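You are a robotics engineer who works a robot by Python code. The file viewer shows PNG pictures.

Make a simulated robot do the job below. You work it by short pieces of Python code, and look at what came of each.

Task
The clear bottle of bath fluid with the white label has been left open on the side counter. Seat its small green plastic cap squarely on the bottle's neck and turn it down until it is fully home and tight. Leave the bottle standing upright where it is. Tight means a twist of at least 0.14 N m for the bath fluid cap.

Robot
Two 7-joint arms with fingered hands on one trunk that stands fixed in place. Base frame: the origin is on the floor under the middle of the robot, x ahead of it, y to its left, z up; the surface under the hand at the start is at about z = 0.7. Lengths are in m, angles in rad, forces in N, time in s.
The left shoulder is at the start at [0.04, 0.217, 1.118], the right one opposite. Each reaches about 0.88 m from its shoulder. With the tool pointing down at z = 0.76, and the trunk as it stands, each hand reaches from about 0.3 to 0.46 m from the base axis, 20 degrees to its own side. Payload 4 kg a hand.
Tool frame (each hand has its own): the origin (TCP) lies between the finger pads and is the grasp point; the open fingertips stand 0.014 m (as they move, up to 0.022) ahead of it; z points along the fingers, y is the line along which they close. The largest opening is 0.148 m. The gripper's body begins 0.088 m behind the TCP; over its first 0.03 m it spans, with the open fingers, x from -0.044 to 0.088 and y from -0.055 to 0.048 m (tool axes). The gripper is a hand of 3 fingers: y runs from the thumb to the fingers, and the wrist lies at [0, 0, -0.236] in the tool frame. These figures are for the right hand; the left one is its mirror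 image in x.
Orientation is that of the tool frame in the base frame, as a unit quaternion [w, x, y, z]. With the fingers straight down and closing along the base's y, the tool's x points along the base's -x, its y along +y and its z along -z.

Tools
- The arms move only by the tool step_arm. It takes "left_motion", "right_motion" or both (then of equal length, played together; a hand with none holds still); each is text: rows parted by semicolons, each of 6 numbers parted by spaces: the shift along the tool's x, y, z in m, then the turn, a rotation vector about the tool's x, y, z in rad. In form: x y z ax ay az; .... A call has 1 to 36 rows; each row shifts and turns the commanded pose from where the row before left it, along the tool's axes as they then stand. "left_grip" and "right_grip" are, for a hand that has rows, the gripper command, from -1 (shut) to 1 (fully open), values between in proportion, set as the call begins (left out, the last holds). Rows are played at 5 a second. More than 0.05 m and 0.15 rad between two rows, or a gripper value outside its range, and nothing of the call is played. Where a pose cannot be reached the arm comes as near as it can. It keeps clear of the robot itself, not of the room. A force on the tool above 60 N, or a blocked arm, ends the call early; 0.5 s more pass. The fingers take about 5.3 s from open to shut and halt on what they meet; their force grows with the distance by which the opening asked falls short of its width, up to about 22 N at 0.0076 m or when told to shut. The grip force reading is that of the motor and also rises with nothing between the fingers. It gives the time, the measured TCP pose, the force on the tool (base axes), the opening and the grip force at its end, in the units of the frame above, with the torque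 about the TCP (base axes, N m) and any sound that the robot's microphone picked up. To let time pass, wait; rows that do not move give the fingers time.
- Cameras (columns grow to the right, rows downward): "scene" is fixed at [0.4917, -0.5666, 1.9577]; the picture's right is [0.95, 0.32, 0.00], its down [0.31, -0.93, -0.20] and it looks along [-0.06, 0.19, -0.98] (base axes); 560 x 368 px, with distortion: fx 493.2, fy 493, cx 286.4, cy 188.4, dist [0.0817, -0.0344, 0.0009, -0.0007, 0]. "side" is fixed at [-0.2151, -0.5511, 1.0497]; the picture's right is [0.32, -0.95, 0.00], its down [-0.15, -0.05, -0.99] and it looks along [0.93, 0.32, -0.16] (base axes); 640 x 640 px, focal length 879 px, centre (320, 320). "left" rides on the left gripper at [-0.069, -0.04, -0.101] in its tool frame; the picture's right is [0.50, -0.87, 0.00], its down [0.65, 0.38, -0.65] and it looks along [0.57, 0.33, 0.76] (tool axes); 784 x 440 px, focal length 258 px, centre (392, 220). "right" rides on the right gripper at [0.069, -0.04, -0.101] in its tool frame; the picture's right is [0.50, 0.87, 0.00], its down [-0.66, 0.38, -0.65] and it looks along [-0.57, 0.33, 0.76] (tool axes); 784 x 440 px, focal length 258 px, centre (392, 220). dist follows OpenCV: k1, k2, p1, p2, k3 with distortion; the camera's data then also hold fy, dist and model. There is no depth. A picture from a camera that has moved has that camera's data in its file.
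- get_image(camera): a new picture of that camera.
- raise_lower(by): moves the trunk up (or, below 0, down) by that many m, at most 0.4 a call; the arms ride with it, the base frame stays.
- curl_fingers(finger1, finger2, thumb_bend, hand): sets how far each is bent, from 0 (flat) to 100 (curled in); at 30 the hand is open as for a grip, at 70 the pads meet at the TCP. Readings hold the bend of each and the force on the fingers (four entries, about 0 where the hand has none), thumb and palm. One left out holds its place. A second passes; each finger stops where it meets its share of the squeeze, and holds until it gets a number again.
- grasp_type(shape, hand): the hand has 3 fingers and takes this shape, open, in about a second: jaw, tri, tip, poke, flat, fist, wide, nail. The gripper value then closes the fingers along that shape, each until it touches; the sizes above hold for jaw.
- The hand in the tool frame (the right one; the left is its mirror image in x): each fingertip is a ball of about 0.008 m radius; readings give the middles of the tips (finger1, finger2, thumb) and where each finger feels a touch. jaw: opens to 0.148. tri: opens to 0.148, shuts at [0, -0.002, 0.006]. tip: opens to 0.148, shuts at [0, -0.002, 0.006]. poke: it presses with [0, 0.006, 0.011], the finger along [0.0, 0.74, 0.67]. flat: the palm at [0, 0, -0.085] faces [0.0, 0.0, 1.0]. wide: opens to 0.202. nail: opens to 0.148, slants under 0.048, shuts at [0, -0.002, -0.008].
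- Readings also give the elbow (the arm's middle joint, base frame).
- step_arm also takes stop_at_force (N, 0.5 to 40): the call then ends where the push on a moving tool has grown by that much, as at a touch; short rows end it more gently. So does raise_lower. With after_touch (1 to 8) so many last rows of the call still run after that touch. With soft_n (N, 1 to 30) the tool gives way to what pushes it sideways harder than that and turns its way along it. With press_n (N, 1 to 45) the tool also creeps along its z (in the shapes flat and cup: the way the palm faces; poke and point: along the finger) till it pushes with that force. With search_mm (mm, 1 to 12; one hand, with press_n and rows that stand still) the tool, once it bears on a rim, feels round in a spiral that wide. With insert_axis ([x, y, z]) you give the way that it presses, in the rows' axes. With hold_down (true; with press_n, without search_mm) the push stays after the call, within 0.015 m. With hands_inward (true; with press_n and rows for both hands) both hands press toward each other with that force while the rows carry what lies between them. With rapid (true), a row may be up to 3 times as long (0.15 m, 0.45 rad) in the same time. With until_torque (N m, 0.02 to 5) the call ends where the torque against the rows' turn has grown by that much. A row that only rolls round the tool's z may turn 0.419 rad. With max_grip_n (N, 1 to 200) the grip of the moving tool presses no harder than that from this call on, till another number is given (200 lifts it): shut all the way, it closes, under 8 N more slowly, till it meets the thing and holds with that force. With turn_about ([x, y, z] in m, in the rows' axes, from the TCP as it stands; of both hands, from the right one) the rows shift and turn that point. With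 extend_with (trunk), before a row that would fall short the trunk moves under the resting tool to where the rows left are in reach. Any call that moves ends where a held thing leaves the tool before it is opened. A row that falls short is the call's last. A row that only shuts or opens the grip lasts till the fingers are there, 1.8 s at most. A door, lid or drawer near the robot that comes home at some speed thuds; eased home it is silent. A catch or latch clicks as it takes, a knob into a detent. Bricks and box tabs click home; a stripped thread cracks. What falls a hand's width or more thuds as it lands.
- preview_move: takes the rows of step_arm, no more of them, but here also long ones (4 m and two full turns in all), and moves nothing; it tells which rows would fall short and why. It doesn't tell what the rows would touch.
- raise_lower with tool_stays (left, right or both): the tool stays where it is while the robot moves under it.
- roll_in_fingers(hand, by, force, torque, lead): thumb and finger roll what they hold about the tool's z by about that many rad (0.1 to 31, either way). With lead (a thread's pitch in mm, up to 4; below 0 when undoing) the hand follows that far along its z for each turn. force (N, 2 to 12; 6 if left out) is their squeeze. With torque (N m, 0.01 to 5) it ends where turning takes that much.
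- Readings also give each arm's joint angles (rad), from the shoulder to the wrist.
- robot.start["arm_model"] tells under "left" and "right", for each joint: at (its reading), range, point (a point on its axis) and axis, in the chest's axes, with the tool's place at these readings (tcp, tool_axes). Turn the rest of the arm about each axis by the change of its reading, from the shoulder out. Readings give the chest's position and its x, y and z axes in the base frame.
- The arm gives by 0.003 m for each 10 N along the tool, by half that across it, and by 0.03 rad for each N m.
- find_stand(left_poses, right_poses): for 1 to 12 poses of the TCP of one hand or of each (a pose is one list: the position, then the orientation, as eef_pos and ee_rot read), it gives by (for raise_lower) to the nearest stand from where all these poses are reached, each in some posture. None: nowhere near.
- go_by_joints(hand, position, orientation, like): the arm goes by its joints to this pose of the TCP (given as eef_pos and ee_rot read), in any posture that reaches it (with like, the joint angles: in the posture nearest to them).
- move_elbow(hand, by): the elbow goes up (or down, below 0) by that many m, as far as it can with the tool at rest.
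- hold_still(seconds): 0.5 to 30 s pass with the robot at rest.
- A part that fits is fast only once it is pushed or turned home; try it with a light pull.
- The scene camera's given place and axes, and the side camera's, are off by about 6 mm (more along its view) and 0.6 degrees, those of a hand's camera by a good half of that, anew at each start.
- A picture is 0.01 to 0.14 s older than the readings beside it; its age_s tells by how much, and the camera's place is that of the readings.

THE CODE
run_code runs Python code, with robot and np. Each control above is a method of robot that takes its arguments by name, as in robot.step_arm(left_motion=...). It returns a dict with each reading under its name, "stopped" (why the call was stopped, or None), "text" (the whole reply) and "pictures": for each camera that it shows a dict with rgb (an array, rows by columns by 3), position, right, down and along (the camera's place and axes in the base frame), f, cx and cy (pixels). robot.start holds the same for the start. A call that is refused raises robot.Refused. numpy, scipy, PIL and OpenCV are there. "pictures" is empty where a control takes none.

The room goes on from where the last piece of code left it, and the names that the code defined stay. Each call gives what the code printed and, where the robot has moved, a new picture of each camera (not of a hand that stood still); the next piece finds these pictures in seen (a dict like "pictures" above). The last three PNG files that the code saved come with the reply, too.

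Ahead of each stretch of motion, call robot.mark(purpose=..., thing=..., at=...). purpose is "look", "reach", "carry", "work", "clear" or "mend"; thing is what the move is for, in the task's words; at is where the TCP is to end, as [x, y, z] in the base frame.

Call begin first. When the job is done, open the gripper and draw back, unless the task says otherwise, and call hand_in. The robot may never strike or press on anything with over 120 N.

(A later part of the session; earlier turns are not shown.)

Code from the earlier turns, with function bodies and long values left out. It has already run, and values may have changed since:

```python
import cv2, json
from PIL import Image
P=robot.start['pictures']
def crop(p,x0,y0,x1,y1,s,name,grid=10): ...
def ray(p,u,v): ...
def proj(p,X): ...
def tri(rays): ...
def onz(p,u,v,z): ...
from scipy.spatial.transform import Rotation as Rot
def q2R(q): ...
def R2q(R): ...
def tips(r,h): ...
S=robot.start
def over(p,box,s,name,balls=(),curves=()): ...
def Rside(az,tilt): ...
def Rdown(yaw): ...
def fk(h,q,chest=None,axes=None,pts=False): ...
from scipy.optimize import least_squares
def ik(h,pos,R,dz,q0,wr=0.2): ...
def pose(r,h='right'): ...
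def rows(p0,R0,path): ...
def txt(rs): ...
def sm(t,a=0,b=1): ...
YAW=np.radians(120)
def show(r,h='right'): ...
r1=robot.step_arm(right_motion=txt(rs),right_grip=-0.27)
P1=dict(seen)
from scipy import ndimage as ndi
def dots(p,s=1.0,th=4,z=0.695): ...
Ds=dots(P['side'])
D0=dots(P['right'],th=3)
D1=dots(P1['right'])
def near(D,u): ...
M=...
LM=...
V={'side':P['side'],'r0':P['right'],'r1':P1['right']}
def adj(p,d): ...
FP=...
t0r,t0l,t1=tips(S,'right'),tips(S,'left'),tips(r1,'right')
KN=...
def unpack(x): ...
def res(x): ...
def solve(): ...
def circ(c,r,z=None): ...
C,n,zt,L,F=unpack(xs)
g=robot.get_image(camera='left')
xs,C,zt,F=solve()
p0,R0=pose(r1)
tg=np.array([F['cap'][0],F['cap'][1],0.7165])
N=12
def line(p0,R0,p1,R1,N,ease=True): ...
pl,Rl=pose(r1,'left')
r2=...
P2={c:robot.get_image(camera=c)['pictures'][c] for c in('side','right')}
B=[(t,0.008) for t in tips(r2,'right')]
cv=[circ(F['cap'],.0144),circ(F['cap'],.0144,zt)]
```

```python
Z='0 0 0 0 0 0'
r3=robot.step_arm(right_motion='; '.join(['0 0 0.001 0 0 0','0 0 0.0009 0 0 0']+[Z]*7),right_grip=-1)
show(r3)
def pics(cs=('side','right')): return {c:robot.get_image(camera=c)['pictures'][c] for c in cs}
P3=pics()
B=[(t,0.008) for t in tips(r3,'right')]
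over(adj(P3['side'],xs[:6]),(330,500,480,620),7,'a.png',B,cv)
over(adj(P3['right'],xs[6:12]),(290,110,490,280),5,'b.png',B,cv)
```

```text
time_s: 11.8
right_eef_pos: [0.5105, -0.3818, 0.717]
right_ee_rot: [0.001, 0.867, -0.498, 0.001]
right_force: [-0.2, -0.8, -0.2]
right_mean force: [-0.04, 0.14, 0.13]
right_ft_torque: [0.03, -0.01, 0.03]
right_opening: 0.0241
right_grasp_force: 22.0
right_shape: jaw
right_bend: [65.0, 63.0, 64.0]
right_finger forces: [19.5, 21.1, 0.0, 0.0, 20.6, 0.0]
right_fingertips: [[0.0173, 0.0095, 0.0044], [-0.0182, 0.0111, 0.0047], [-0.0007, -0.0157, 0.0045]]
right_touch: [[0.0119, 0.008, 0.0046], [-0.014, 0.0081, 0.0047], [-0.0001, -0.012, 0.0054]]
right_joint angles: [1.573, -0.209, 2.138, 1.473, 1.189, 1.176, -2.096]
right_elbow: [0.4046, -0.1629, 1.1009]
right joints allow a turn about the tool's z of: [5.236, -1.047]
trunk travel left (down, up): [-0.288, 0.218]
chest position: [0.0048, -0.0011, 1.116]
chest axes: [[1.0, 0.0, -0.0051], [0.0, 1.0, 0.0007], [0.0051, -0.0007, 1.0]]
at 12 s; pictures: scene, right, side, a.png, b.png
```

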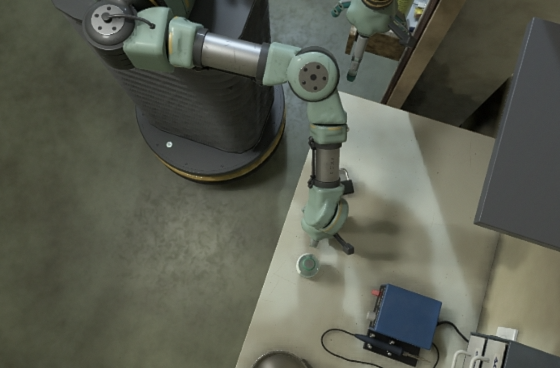

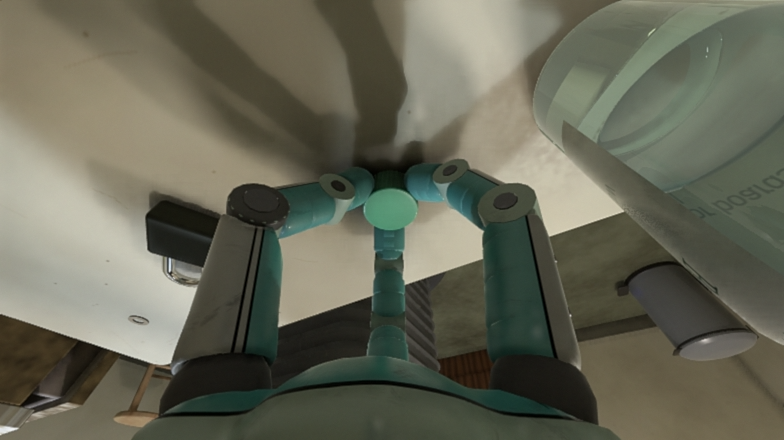

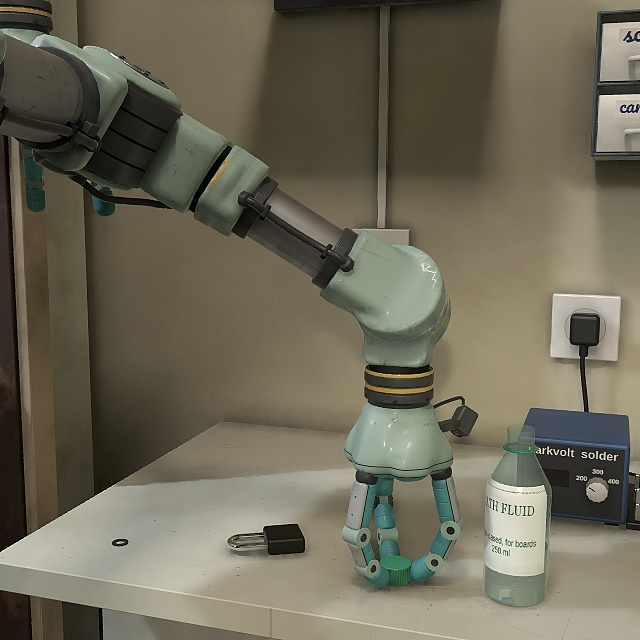

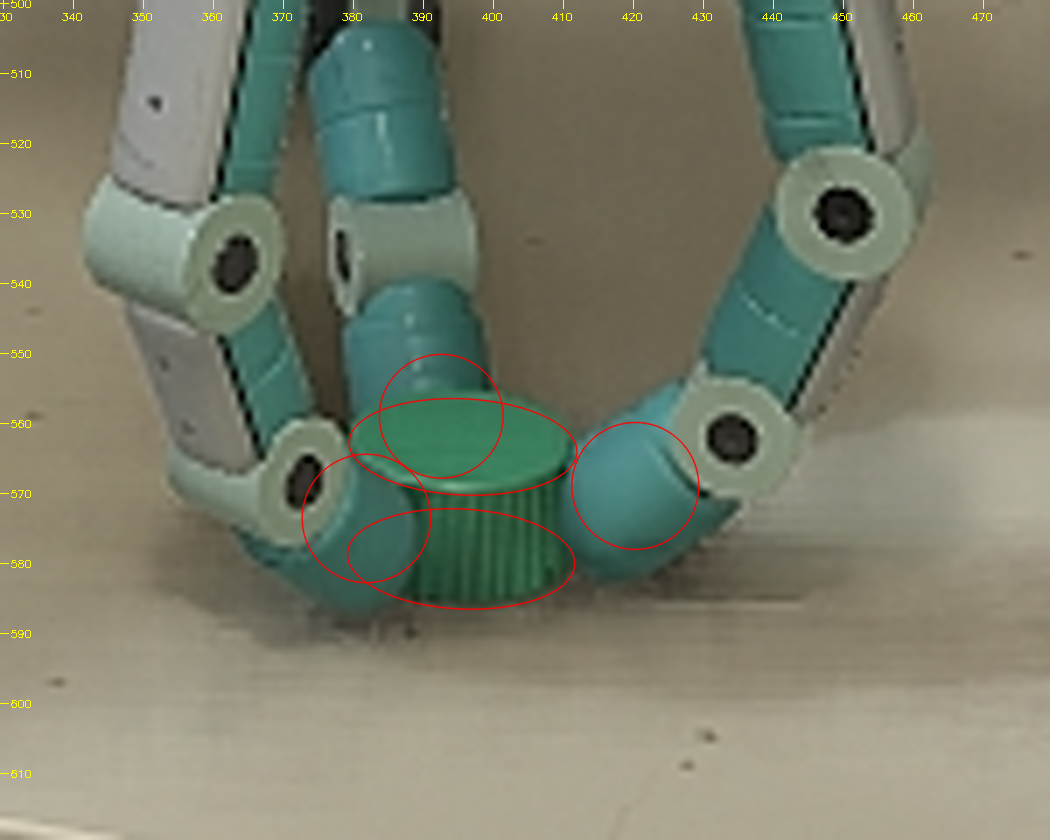

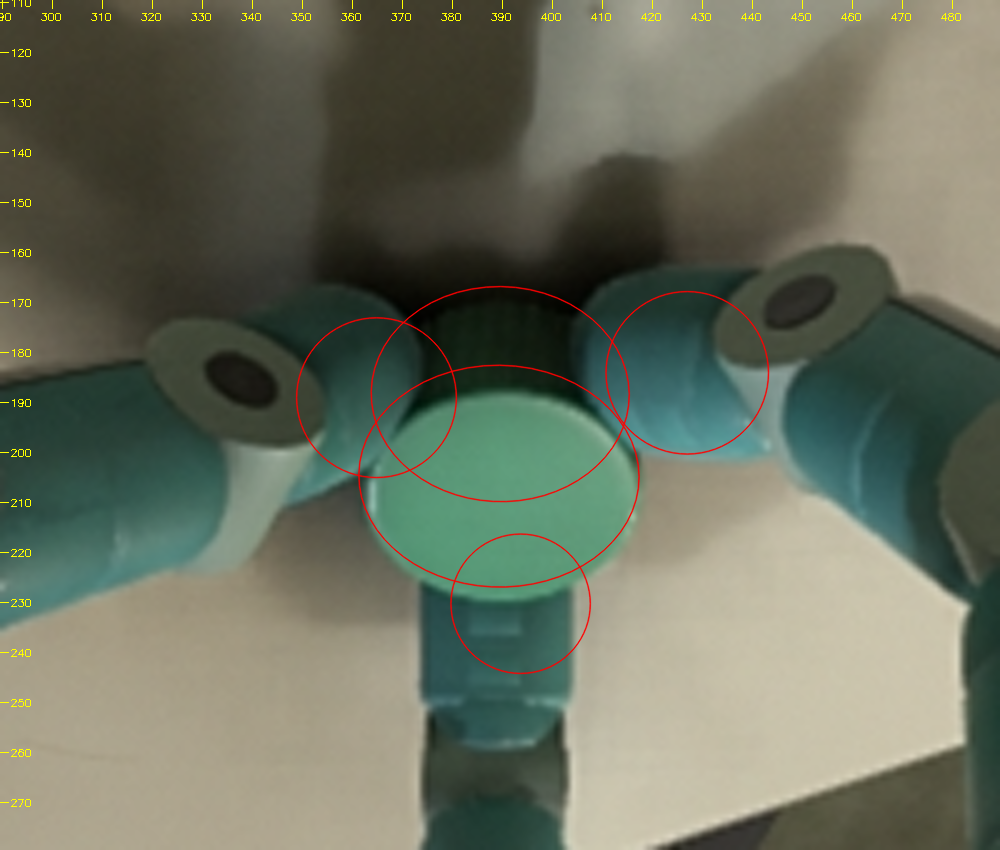

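```python
def camT(p):
    C=np.c_[p['right'],p['down'],p['along']];U,_,W=np.linalg.svd(C);return np.array(p['position']),U@W
for r,p in ((S,P),(r1,P1),(r2,P2),(r3,P3)):
    a,A=pose(r);c,Cc=camT(p['right']);f=fk('right',r['right_joint angles'],r['chest position'],r['chest axes'])
    print(A.T@(c-a),Rot.from_matrix(A.T@Cc).as_rotvec(),'fk-diff',a-f[0])
al=np.array([-0.567,0.3275,0.7559]);al/=np.linalg.norm(al);ri=np.array([0.5,0.8660254,0]);Ct=np.c_[ri,np.cross(al,ri),al];ct=np.array([0.0692,-0.040,-0.101])
def tcp_cam(p):
    c,Cc=camT(p);R=Cc@Ct.T;return c-R@ct,R
for r,p in ((S,P),(r1,P1),(r2,P2),(r3,P3)): print(tcp_cam(p['right'])[0],tcp_cam(p['right'])[1][:,2],r['right_eef_pos'])
p0,R0=tcp_cam(P3['right'])
tg=np.array([F['ring'][0],F['ring'][1],0.874])
N=20;path=[]
for t in np.arange(1,N+1)/N:
    z=p0[2]+(0.89-p0[2])*sm(t,0,.62)-(0.89-tg[2])*sm(t,.75,1)
    path.append((np.r_[p0[:2]+(tg-p0)[:2]*sm(t,.38,.95),z],R0))
print(np.array([p for p,R in path]))
robot.mark(purpose='carry',thing='green plastic cap',at=[float(tg[0]),float(tg[1]),0.856])
r4=robot.step_arm(right_motion=txt(rows(p0,R0,path)))
show(r4)
P4=pics()
print(tcp_cam(P4['right']))
nk=[circ(F['ring'],.0144),circ(F['ring'],.0115,F['ring'][2]+.016)]
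over(adj(P4['side'],xs[:6]),(460,360,580,470),9,'a.png',curves=nk)
over(adj(P4['right'],xs[6:12]),(320,110,460,250),7,'b.png',curves=nk)
```

```text
[ 0.0685 -0.0389 -0.1013] [-0.6468 -0.3725  1.0024] fk-diff [ 0.0063 -0.0011 -0.0026]
[ 0.0679 -0.0414 -0.1007] [-0.648  -0.3717  0.9999] fk-diff [ 0.0038 -0.0012 -0.0033]
[ 0.0679 -0.0413 -0.0994] [-0.6477 -0.3721  1.0003] fk-diff [ 0.0039 -0.001  -0.0024]
[ 0.0664 -0.0422 -0.0994] [-0.6471 -0.3743  1.0006] fk-diff [ 0.0033 -0.0018 -0.0021]
[ 0.4248 -0.4904  1.0761] [-0.0007  0.0011 -1.    ] [0.4241, -0.4915, 1.0758]
[ 0.5102 -0.3801  0.7751] [-0.0012  0.0035 -1.    ] [0.5098, -0.3817, 0.7754]
[ 0.511  -0.3779  0.7165] [-0.0005 -0.0036 -1.    ] [0.5107, -0.3795, 0.718]
[ 0.5109 -0.3781  0.7154] [-0.     -0.0017 -1.    ] [0.5105, -0.3818, 0.717]
[[ 0.5109 -0.3781  0.7187]
 [ 0.5109 -0.3781  0.7276]
 [ 0.5109 -0.3781  0.7411]
 [ 0.5109 -0.3781  0.7582]
 [ 0.5109 -0.3781  0.7777]
 [ 0.5109 -0.3781  0.7985]
 [ 0.5109 -0.3781  0.8195]
 [ 0.5109 -0.3785  0.8397]
 [ 0.511  -0.3825  0.8578]
 [ 0.5112 -0.3901  0.8729]
 [ 0.5115 -0.4006  0.8838]
 [ 0.5118 -0.413   0.8895]
 [ 0.5121 -0.4266  0.89  ]
 [ 0.5125 -0.4403  0.89  ]
 [ 0.5128 -0.4535  0.89  ]
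 [ 0.5131 -0.4653  0.8883]
 [ 0.5134 -0.4747  0.8844]
 [ 0.5135 -0.481   0.8796]
 [ 0.5136 -0.4833  0.8757]
 [ 0.5136 -0.4833  0.874 ]]
time_s: 16.1
right_eef_pos: [0.514, -0.4837, 0.8752]
right_ee_rot: [0.0, 0.867, -0.498, 0.0]
right_force: [0.3, 0.0, -0.3]
right_ft_torque: [0.0, 0.02, -0.02]
right_opening: 0.024
right_grasp_force: 21.7
right_shape: jaw
right_bend: [65.0, 63.0, 64.0]
right_finger forces: [19.1, 21.8, 0.0, 0.1, 20.1, 0.0]
right_fingertips: [[0.0152, 0.0098, 0.0044], [-0.0177, 0.0102, 0.0052], [-0.0007, -0.0157, 0.0045]]
right_touch: [[0.0115, 0.0078, 0.0052], [-0.0141, 0.0082, 0.005], [-0.0007, -0.0118, 0.0056]]
right_joint angles: [1.85, 0.005, 2.037, 1.368, 0.777, 1.407, -2.161]
right_elbow: [0.3949, -0.2449, 1.2057]
right joints allow a turn about the tool's z of: [5.934, -1.222]
trunk travel left (down, up): [-0.288, 0.218]
chest position: [0.0056, -0.0012, 1.1173]
chest axes: [[1.0, 0.0, -0.0052], [0.0, 1.0, 0.0012], [0.0052, -0.0012, 1.0]]
(array([ 0.5129, -0.4846,  0.8744]), array([[ 0.5055, -0.8628,  0.001 ],
       [-0.8628, -0.5055, -0.0023],
       [ 0.0024,  0.0003, -1.    ]]))
at 16 s; pictures: scene, right, side, a.png, b.png
```

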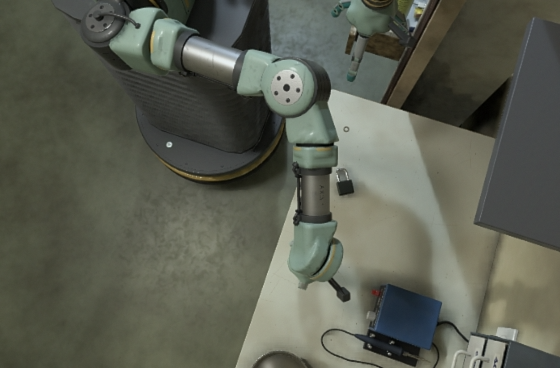

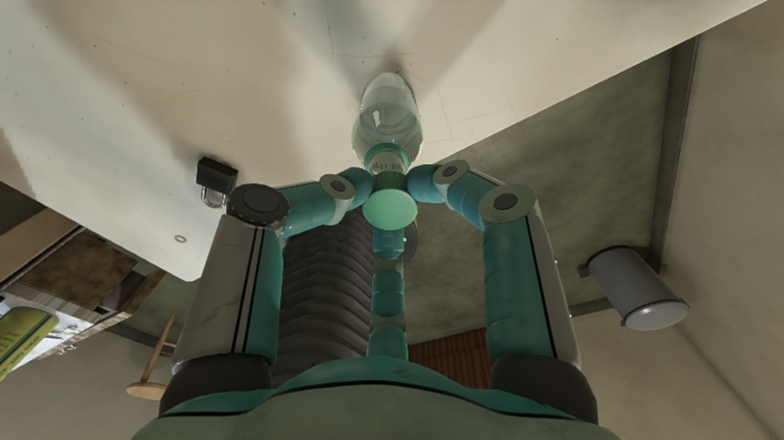

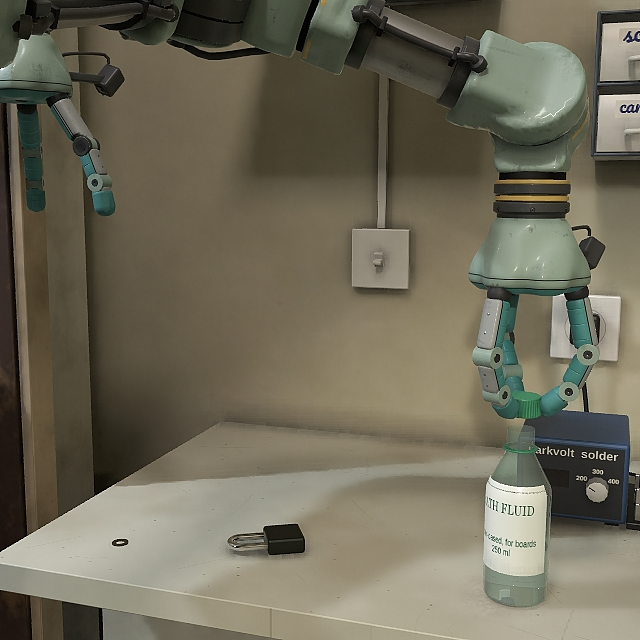

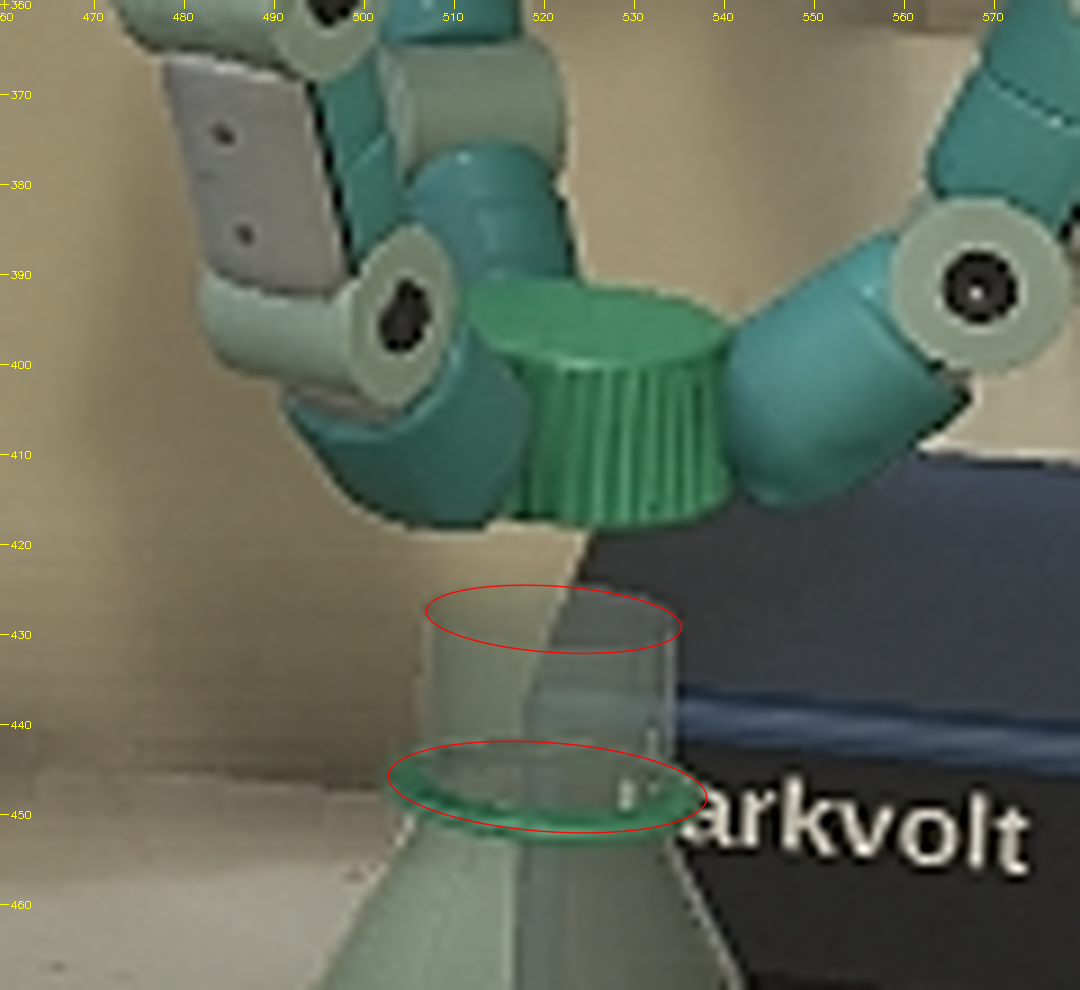

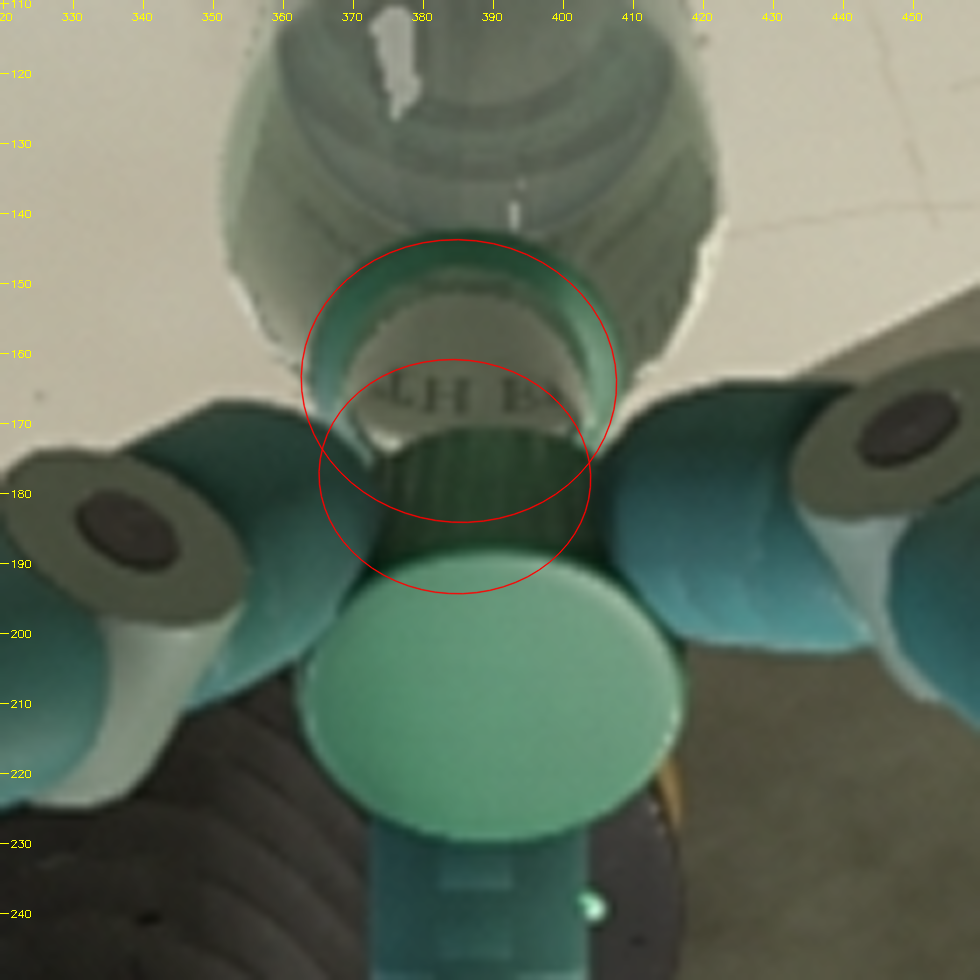

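```python
cs=adj(P4['side'],xs[:6]);cr=adj(P4['right'],xs[6:12])
def avg(c,n=6): return np.mean([robot.get_image(camera=c)['pictures'][c]['rgb'] for _ in range(n)],0)
Is,Ir=avg('side'),avg('right')
def circ3(c,tilt,r,h,a=np.linspace(0,2*np.pi,361)):
    R=Rot.from_rotvec([tilt[0],tilt[1],0]).as_matrix()
    return c+np.c_[r*np.cos(a),r*np.sin(a),np.full(len(a),h)]@R.T
def cp(pts,x0,y0,s): return np.array(pts)/s+[x0-.5,y0-.5]
def snap(I,pts,cen,w=1.5):
    out=[]
    for p,n in zip(pts,cen):
        n=np.array(n,float);n/=np.linalg.norm(n);t=np.linspace(-w-.5,w+.5,41);q=p+t[:,None]*n
        v=np.stack([ndi.map_coordinates(I[...,k],[q[:,1],q[:,0]],order=3) for k in range(3)],1)
        g=np.linalg.norm(v[10:]-v[:-10],axis=1);out.append(p+t[5:-5][g.argmax()]*n)
    return np.array(out)
a=np.radians(np.r_[40:145:10,215:330:10]);top_r=snap(Ir,np.c_[389.9+27.2*np.cos(a),209+20.8*np.sin(a)],np.c_[np.cos(a)/27,np.sin(a)/21])
bot_r=snap(Ir,cp([(410,441),(440,431),(470,427),(500,426),(530,429),(560,437)],320,110,7),[(0,1)]*6)
top_s=snap(Is,cp([(510,287),(540,284),(570,283),(610,285),(640,289),(670,295),(700,305)],460,360,9),[(0,1)]*7)
top_s2=cp([(520,358),(560,366),(600,369),(650,367),(690,358)],460,360,9)
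bot_s=snap(Is,cp([(520,518),(550,523),(620,527),(650,525),(680,520),(710,511)],460,360,9),[(0,1)]*6)
def dist(cam,X,pts):
    u=proj(cam,X);out=[]
    for p in pts:
        k=np.linalg.norm(u[:-1]-p,axis=1).argmin();t=u[k+1]-u[k];t/=np.linalg.norm(t);d=p-u[k];out.append(t[0]*d[1]-t[1]*d[0])
    return np.array(out)
def rc(x,wt):
    c,t,r,rb,h=x[:3],x[3:5],x[5],x[6],x[7]
    T=circ3(c,t,r,0);Bm=circ3(c,t,rb,-h)
    return np.r_[dist(cr,T,top_r),dist(cr,Bm,bot_r),dist(cs,T,top_s),dist(cs,T,top_s2)*.5,dist(cs,Bm,bot_s),t*wt,(rb-.0143)/.001]
for wt in (1e3,1):
    s=least_squares(rc,[.513,-.485,.874,0,0,.014,.0143,.015],args=(wt,),x_scale=1e-3,diff_step=None);print(s.x,np.abs(s.fun).max())
xc=s.x
a=np.radians(np.r_[170:375:12]);ring_r=snap(Ir,np.c_[386+22.4*np.cos(a),163+20.6*np.sin(a)],np.c_[np.cos(a),np.sin(a)])
for dz in (-0.0008,):
    s=least_squares(lambda x:dist(cr,circ3(np.r_[x[:2],F['ring'][2]+dz],[0,0],x[2],0),ring_r),[.5136,-.4833,.0144],x_scale=1e-3,loss='soft_l1',f_scale=.3);print('ring',s.x,np.abs(s.fun).max())
xr=s.x
cv=[circ3(xc[:3],xc[3:5],xc[5],0),circ3(xc[:3],xc[3:5],xc[6],-xc[7]),circ3(np.r_[xr[:2],F['ring'][2]-.0008],[0,0],xr[2],0)]
over(cs,(460,360,580,470),9,'a.png',curves=cv);over(cr,(320,110,460,250),7,'b.png',curves=cv)
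pt,Rt=tcp_cam(P4['right']);print('cap top in tool',Rt.T@(xc[:3]-pt),'bottom',circ3(xc[:3],xc[3:5],0,-xc[7])[0])
```

```text
[ 0.511  -0.4856  0.8765  0.     -0.0001  0.0136  0.0144  0.0154] 0.9160712819931369
[ 0.5107 -0.4855  0.8762 -0.0088 -0.0396  0.0139  0.0146  0.0147] 0.7044748023396464
ring [ 0.5137 -0.484   0.0144] 1.5456803283345493
cap top in tool [-0.0003  0.0023 -0.0017] bottom [ 0.5113 -0.4856  0.8615]
at 16 s; pictures: a.png, b.png
```

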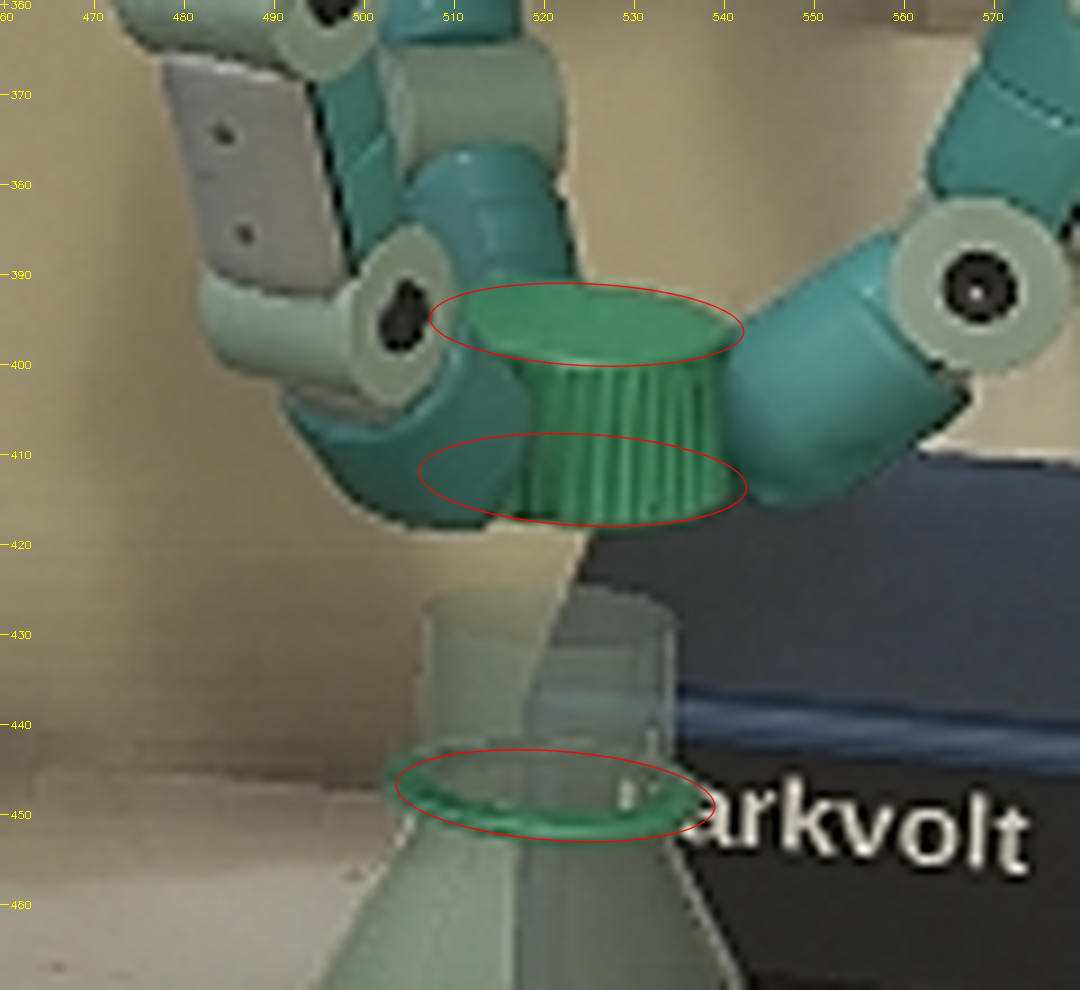

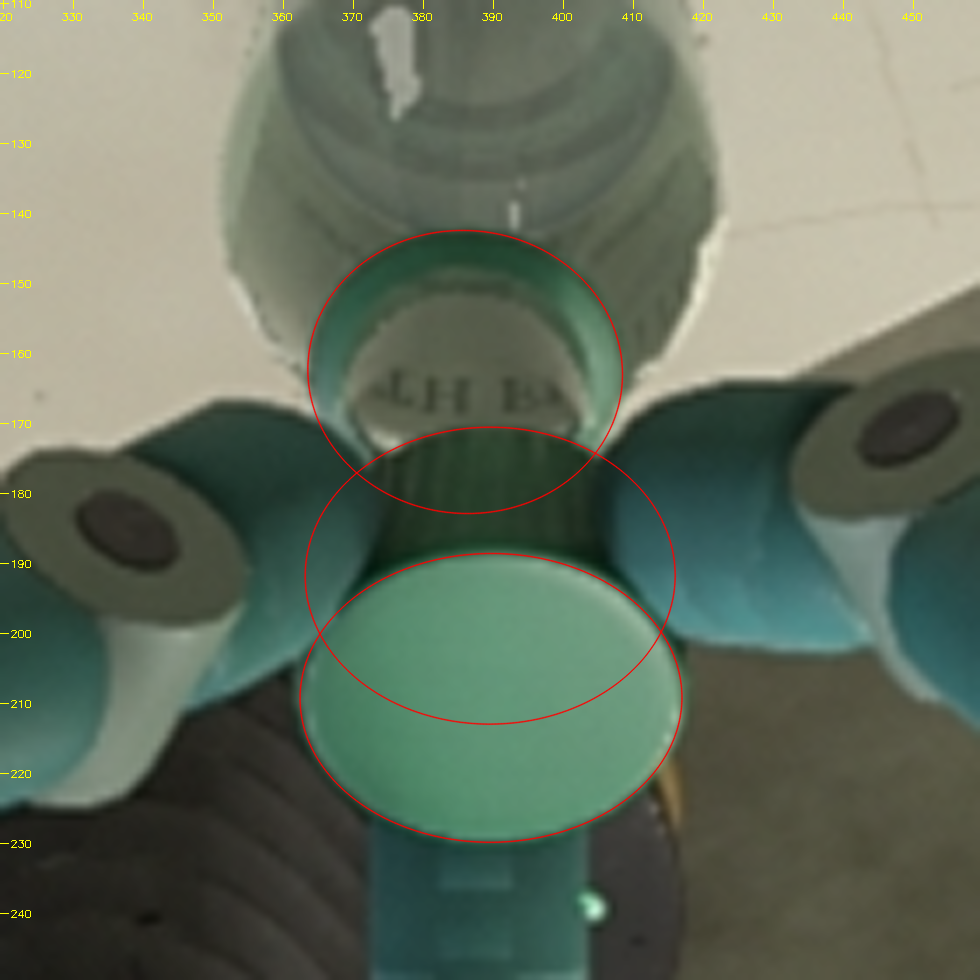

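```python
p0,R0=pose(r4)
d=np.array([0.0018,0.0021,0])
path=[(p0+d*min(1,(i+1)/2)+[0,0,-z],R0) for i,z in enumerate([0.003,0.006,0.009]+list(np.arange(0.011,0.0295,0.0015)))]
robot.mark(purpose='carry',thing='green plastic cap',at=[0.5155,-0.482,0.852])
r5=robot.step_arm(right_motion=txt(rows(p0,R0,path)),stop_at_force=3)
show(r5)
def look(r,save=True):
    Q=pics();print(tcp_cam(Q['right'])[0])
    over(adj(Q['side'],xs[:6]),(460,380,580,490),8,'a.png',curves=nk)
    over(adj(Q['right'],xs[6:12]),(320,110,460,250),6,'b.png',curves=nk[:1])
    Image.fromarray(cv2.resize(np.hstack([P['side']['rgb'][400:620,470:570],Q['side']['rgb'][400:620,470:570]]),None,fx=4,fy=4,interpolation=cv2.INTER_CUBIC)).save('c.png')
    return Q
P5=look(r5)
```

```text
time_s: 18.2
right_eef_pos: [0.5156, -0.4825, 0.8617]
right_ee_rot: [0.002, 0.867, -0.498, 0.001]
right_force: [-0.1, 0.3, 1.2]
right_ft_torque: [-0.01, 0.01, -0.03]
right_opening: 0.0233
right_grasp_force: 21.6
right_shape: jaw
right_bend: [65.0, 63.0, 64.0]
right_finger forces: [19.9, 22.4, 0.0, 0.1, 19.7, 0.0]
right_fingertips: [[0.0168, 0.0088, 0.0049], [-0.0177, 0.0102, 0.0052], [-0.0002, -0.017, 0.0051]]
right_touch: [[0.0105, 0.008, 0.0051], [-0.0146, 0.0073, 0.0054], [-0.0013, -0.0122, 0.0053]]
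right_joint angles: [1.824, 0.005, 2.044, 1.36, 0.803, 1.391, -2.154]
right_elbow: [0.3979, -0.2438, 1.1989]
right joints allow a turn about the tool's z of: [5.934, -1.222]
trunk travel left (down, up): [-0.288, 0.217]
chest position: [0.0055, -0.0012, 1.1173]
chest axes: [[1.0, 0.0, -0.0051], [0.0, 1.0, 0.0012], [0.0051, -0.0012, 1.0]]
stopped in row 8 (right hand): the force on the tool changed by as much as was asked; the commanded pose now lies on the row's line, as far along as the tool got
[ 0.5158 -0.4843  0.8609]
at 18 s; pictures: scene, right, side, a.png, b.png, c.png
```

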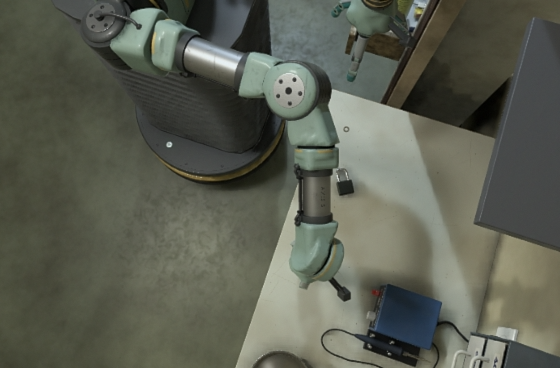

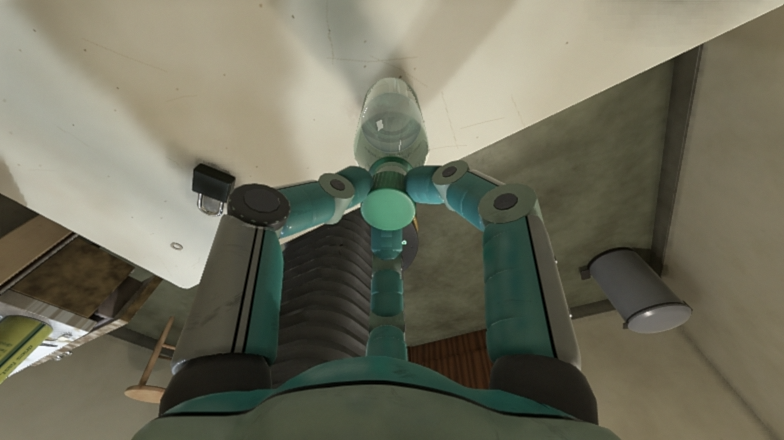

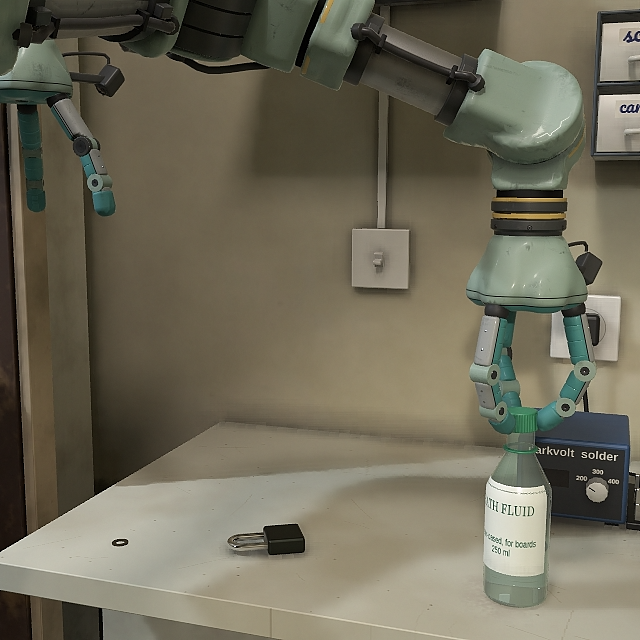

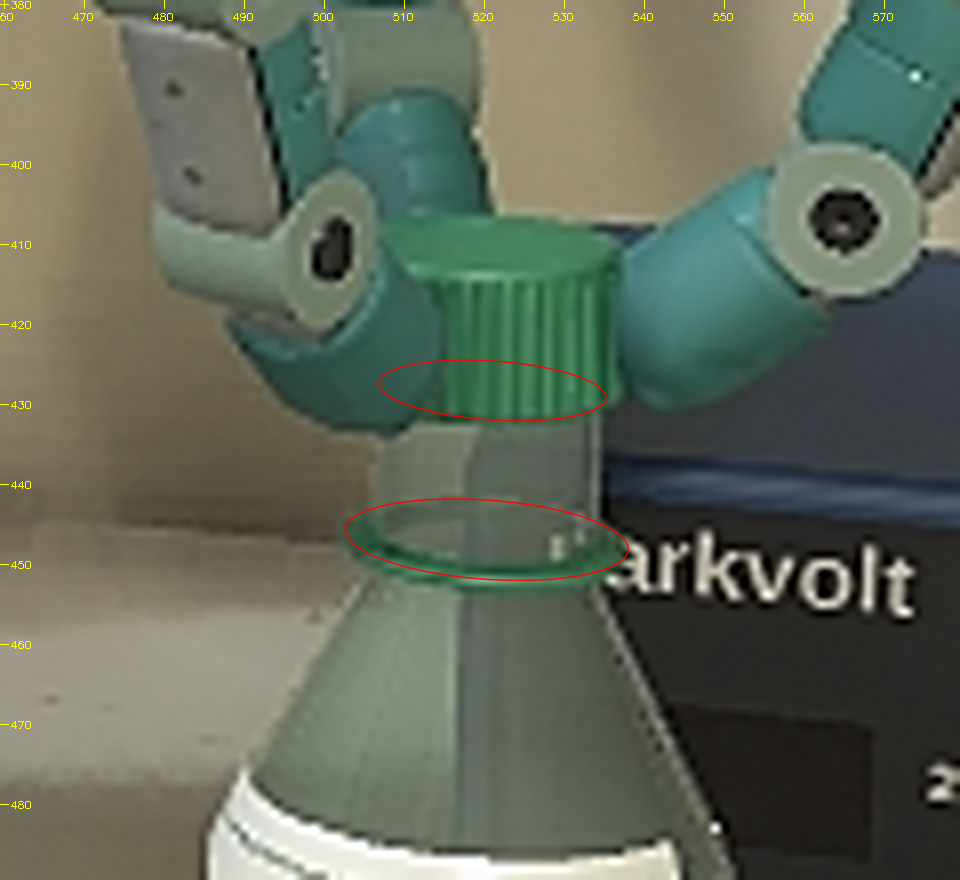

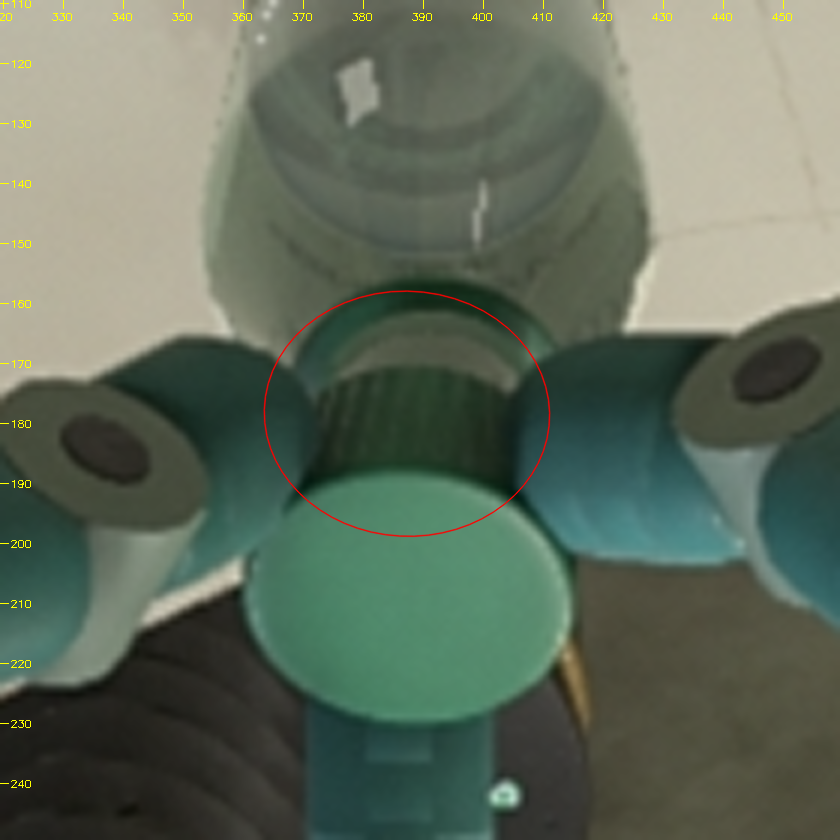

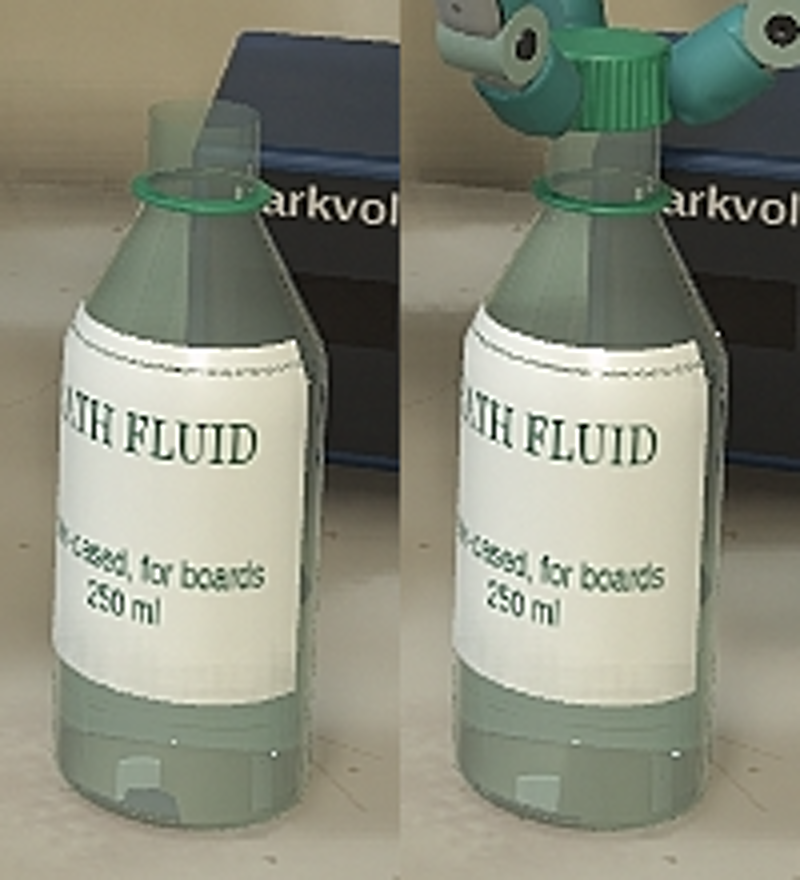

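```python
cs=adj(P5['side'],xs[:6]);cr=adj(P5['right'],xs[6:12])
Is,Ir=avg('side'),avg('right')
a=np.radians(np.r_[40:145:10,215:330:10]);top_r=snap(Ir,np.c_[387.6+27.2*np.cos(a),209+20.8*np.sin(a)],np.c_[np.cos(a)/27,np.sin(a)/21])
bot_r=snap(Ir,cp([(340,380),(370,370),(410,366),(440,367),(470,373),(495,384)],320,110,6),[(0,1)]*6)
top_s=snap(Is,cp([(410,218),(440,215),(470,215),(510,215),(540,218),(585,228)],460,380,8),[(0,1)]*7)
top_s2=cp([(420,273),(460,279),(500,280),(540,277),(580,268)],460,380,8)
bot_s=snap(Is,cp([(450,422),(480,423),(520,422),(550,420),(575,415),(608,403)],460,380,8),[(0,1)]*6)
for wt in (1e3,1):
    s=least_squares(rc,[.513,-.484,.863,0,0,.014,.0143,.015],args=(wt,),x_scale=1e-3);print(s.x,np.abs(s.fun).max(),circ3(s.x[:3],s.x[3:5],0,-s.x[7])[0])
xc=s.x
a=np.radians(np.r_[210:325:8]);ring_r=snap(Ir,np.c_[390.3+24*np.cos(a),176.5+20.6*np.sin(a)],np.c_[np.cos(a),np.sin(a)])
s=least_squares(lambda x:dist(cr,circ3(np.r_[x[:2],F['ring'][2]-.0008],[0,0],.0144,0),ring_r),[.5136,-.4833],x_scale=1e-3,loss='soft_l1',f_scale=.3);print('ring',s.x,np.abs(s.fun).max());xr=s.x
cv=[circ3(xc[:3],xc[3:5],xc[5],0),circ3(xc[:3],xc[3:5],xc[6],-xc[7]),circ3(np.r_[xr[:2],F['ring'][2]-.0008],[0,0],.0144,0)]
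cs['rgb']=Is.astype(np.uint8);cr['rgb']=(255*(Ir/255)**.7).astype(np.uint8)
over(cs,(485,395,555,460),15,'a.png');over(cr,(345,140,435,240),10,'b.png',curves=cv);over(cs,(485,395,555,460),15,'c.png',curves=cv)
```

```text
[ 0.5143 -0.4843  0.8628 -0.0001  0.      0.0137  0.0147  0.0149] 1.1547284855746571 [ 0.5143 -0.4843  0.8479]
[ 0.5143 -0.4842  0.8628 -0.0574 -0.0034  0.014   0.0144  0.015 ] 1.192883058203413 [ 0.5144 -0.4851  0.8478]
ring [ 0.5133 -0.4858] 0.5950660939142417
at 18 s; pictures: a.png, b.png, c.png
```

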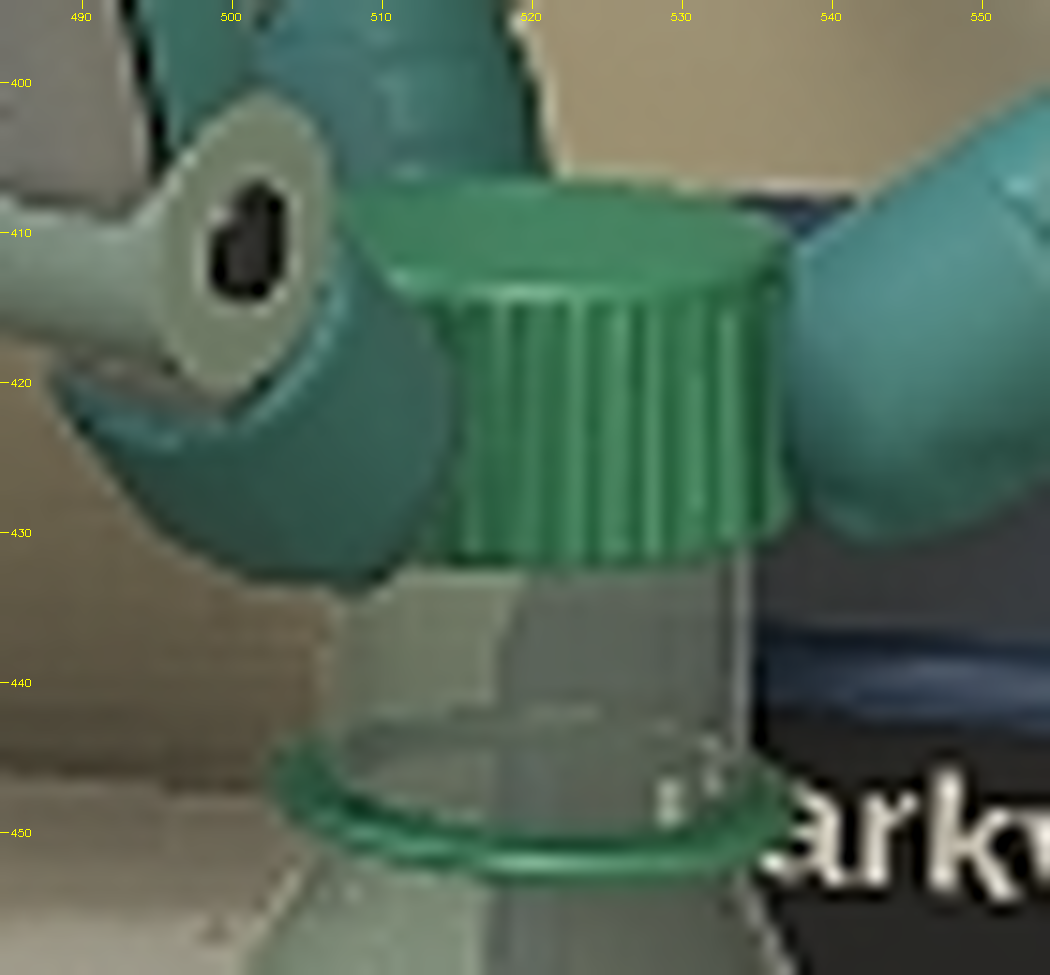

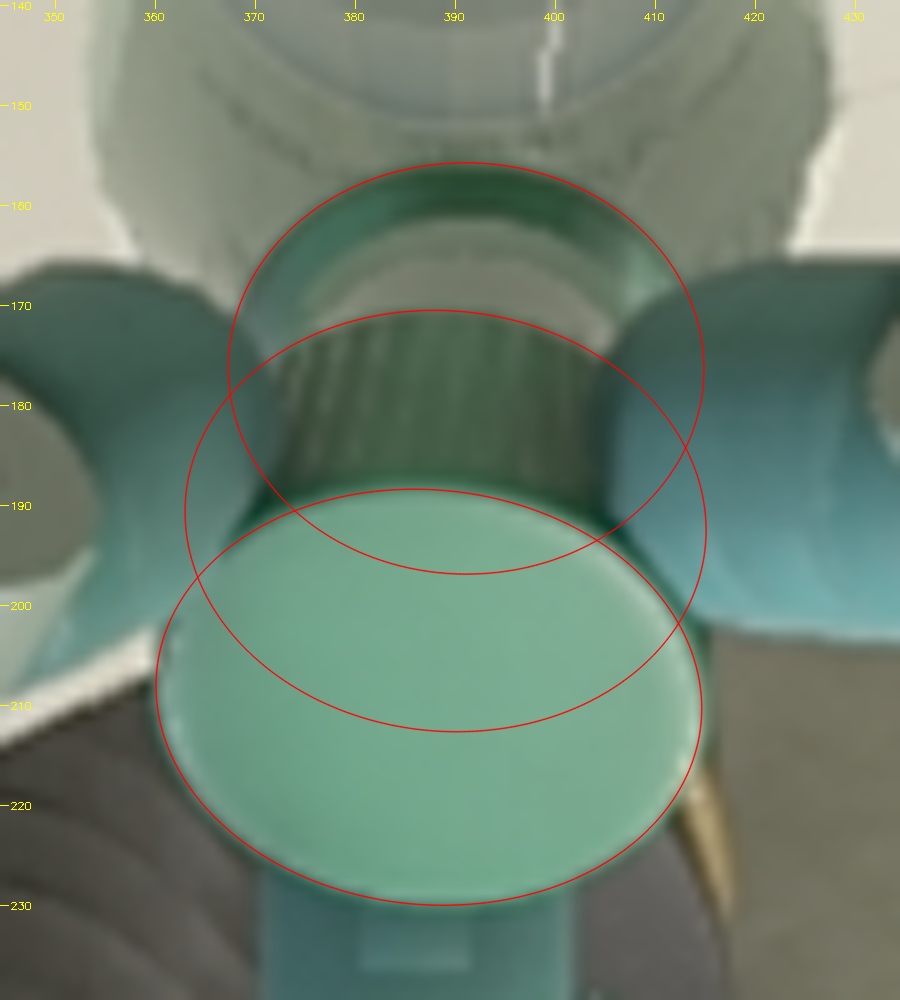

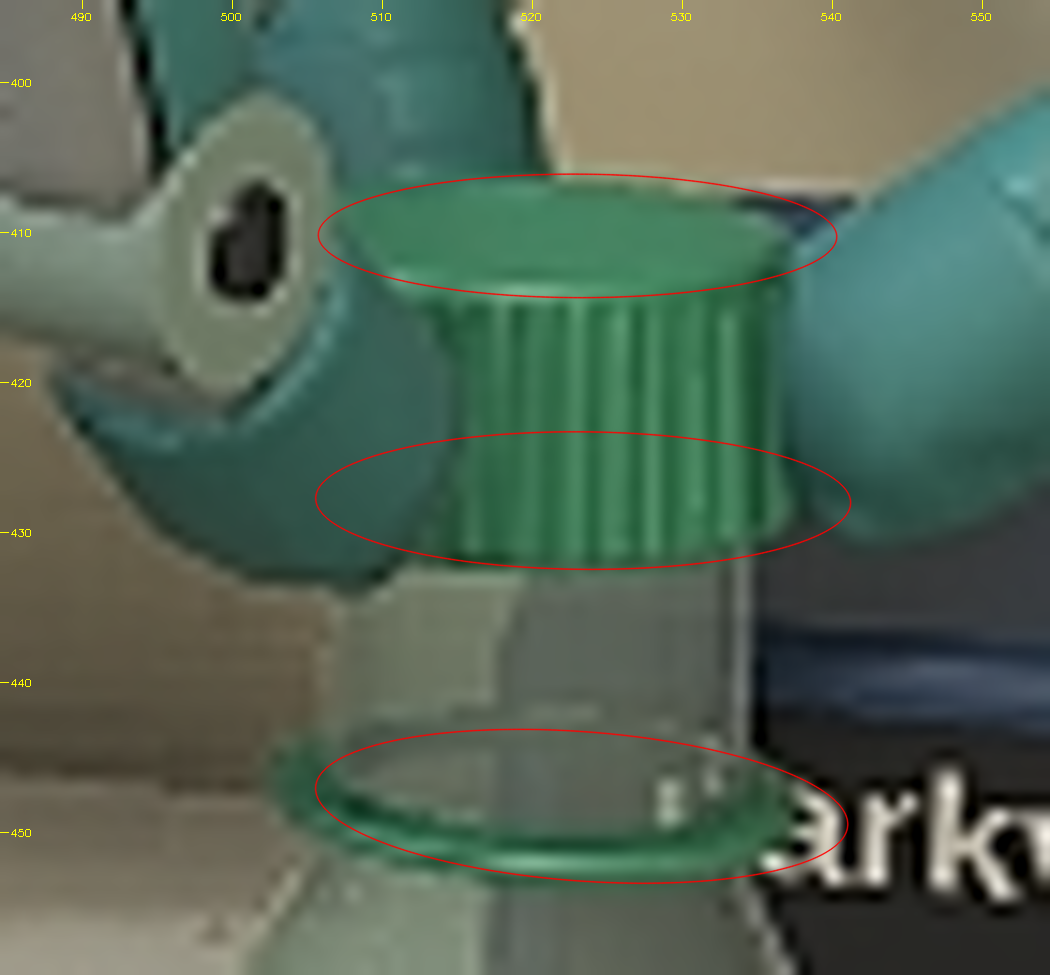

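```python
p0,R0=pose(r5)
robot.mark(purpose='carry',thing='green plastic cap',at=[0.5147,-0.483,0.852])
path=[(p0+[-0.0002,-0.0001,0.001],R0),(p0+[-0.0009,-0.0006,0.001],R0)]
r6=robot.step_arm(right_motion=txt(rows(p0,R0,path)))
show(r6)
def fit(zc,xy=(0.5136,-0.4833),ring=True):
    Q=pics();cs=adj(Q['side'],xs[:6]);cr=adj(Q['right'],xs[6:12]);Is,Ir=avg('side',4),avg('right',4)
    cs['rgb']=Is.astype(np.uint8);cr['rgb']=(255*(Ir/255)**.7).astype(np.uint8)
    c=np.r_[xy,zc]
    over(cs,(485,395,555,460),15,'a.png',curves=[circ3(c,[0,0],.0138,0),circ3(c,[0,0],.0144,-.015),nk[0]]);over(cr,(345,140,435,240),10,'b.png')
    return Q,cs,cr,Is,Ir
P6,cs,cr,Is,Ir=fit(0.8638)
```

```text
time_s: 19.3
right_eef_pos: [0.5137, -0.4834, 0.8619]
right_ee_rot: [0.001, 0.867, -0.498, 0.001]
right_force: [0.5, 0.0, 0.8]
right_ft_torque: [0.03, 0.01, 0.0]
right_opening: 0.0232
right_grasp_force: 22.9
right_shape: jaw
right_bend: [65.0, 64.0, 64.0]
right_finger forces: [19.7, 21.5, 0.0, 0.1, 19.6, 0.0]
right_fingertips: [[0.0168, 0.0088, 0.0049], [-0.0177, 0.0102, 0.0052], [-0.0002, -0.017, 0.0051]]
right_touch: [[0.012, 0.0066, 0.0048], [-0.0144, 0.0074, 0.0053], [-0.001, -0.0119, 0.0054]]
right_joint angles: [1.827, 0.002, 2.046, 1.37, 0.806, 1.388, -2.157]
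right_elbow: [0.3968, -0.244, 1.2016]
right joints allow a turn about the tool's z of: [5.934, -1.222]
trunk travel left (down, up): [-0.288, 0.217]
chest position: [0.0055, -0.0011, 1.1173]
chest axes: [[1.0, 0.0, -0.0051], [0.0, 1.0, 0.0012], [0.0051, -0.0012, 1.0]]
at 19 s; pictures: scene, side, a.png, b.png
```

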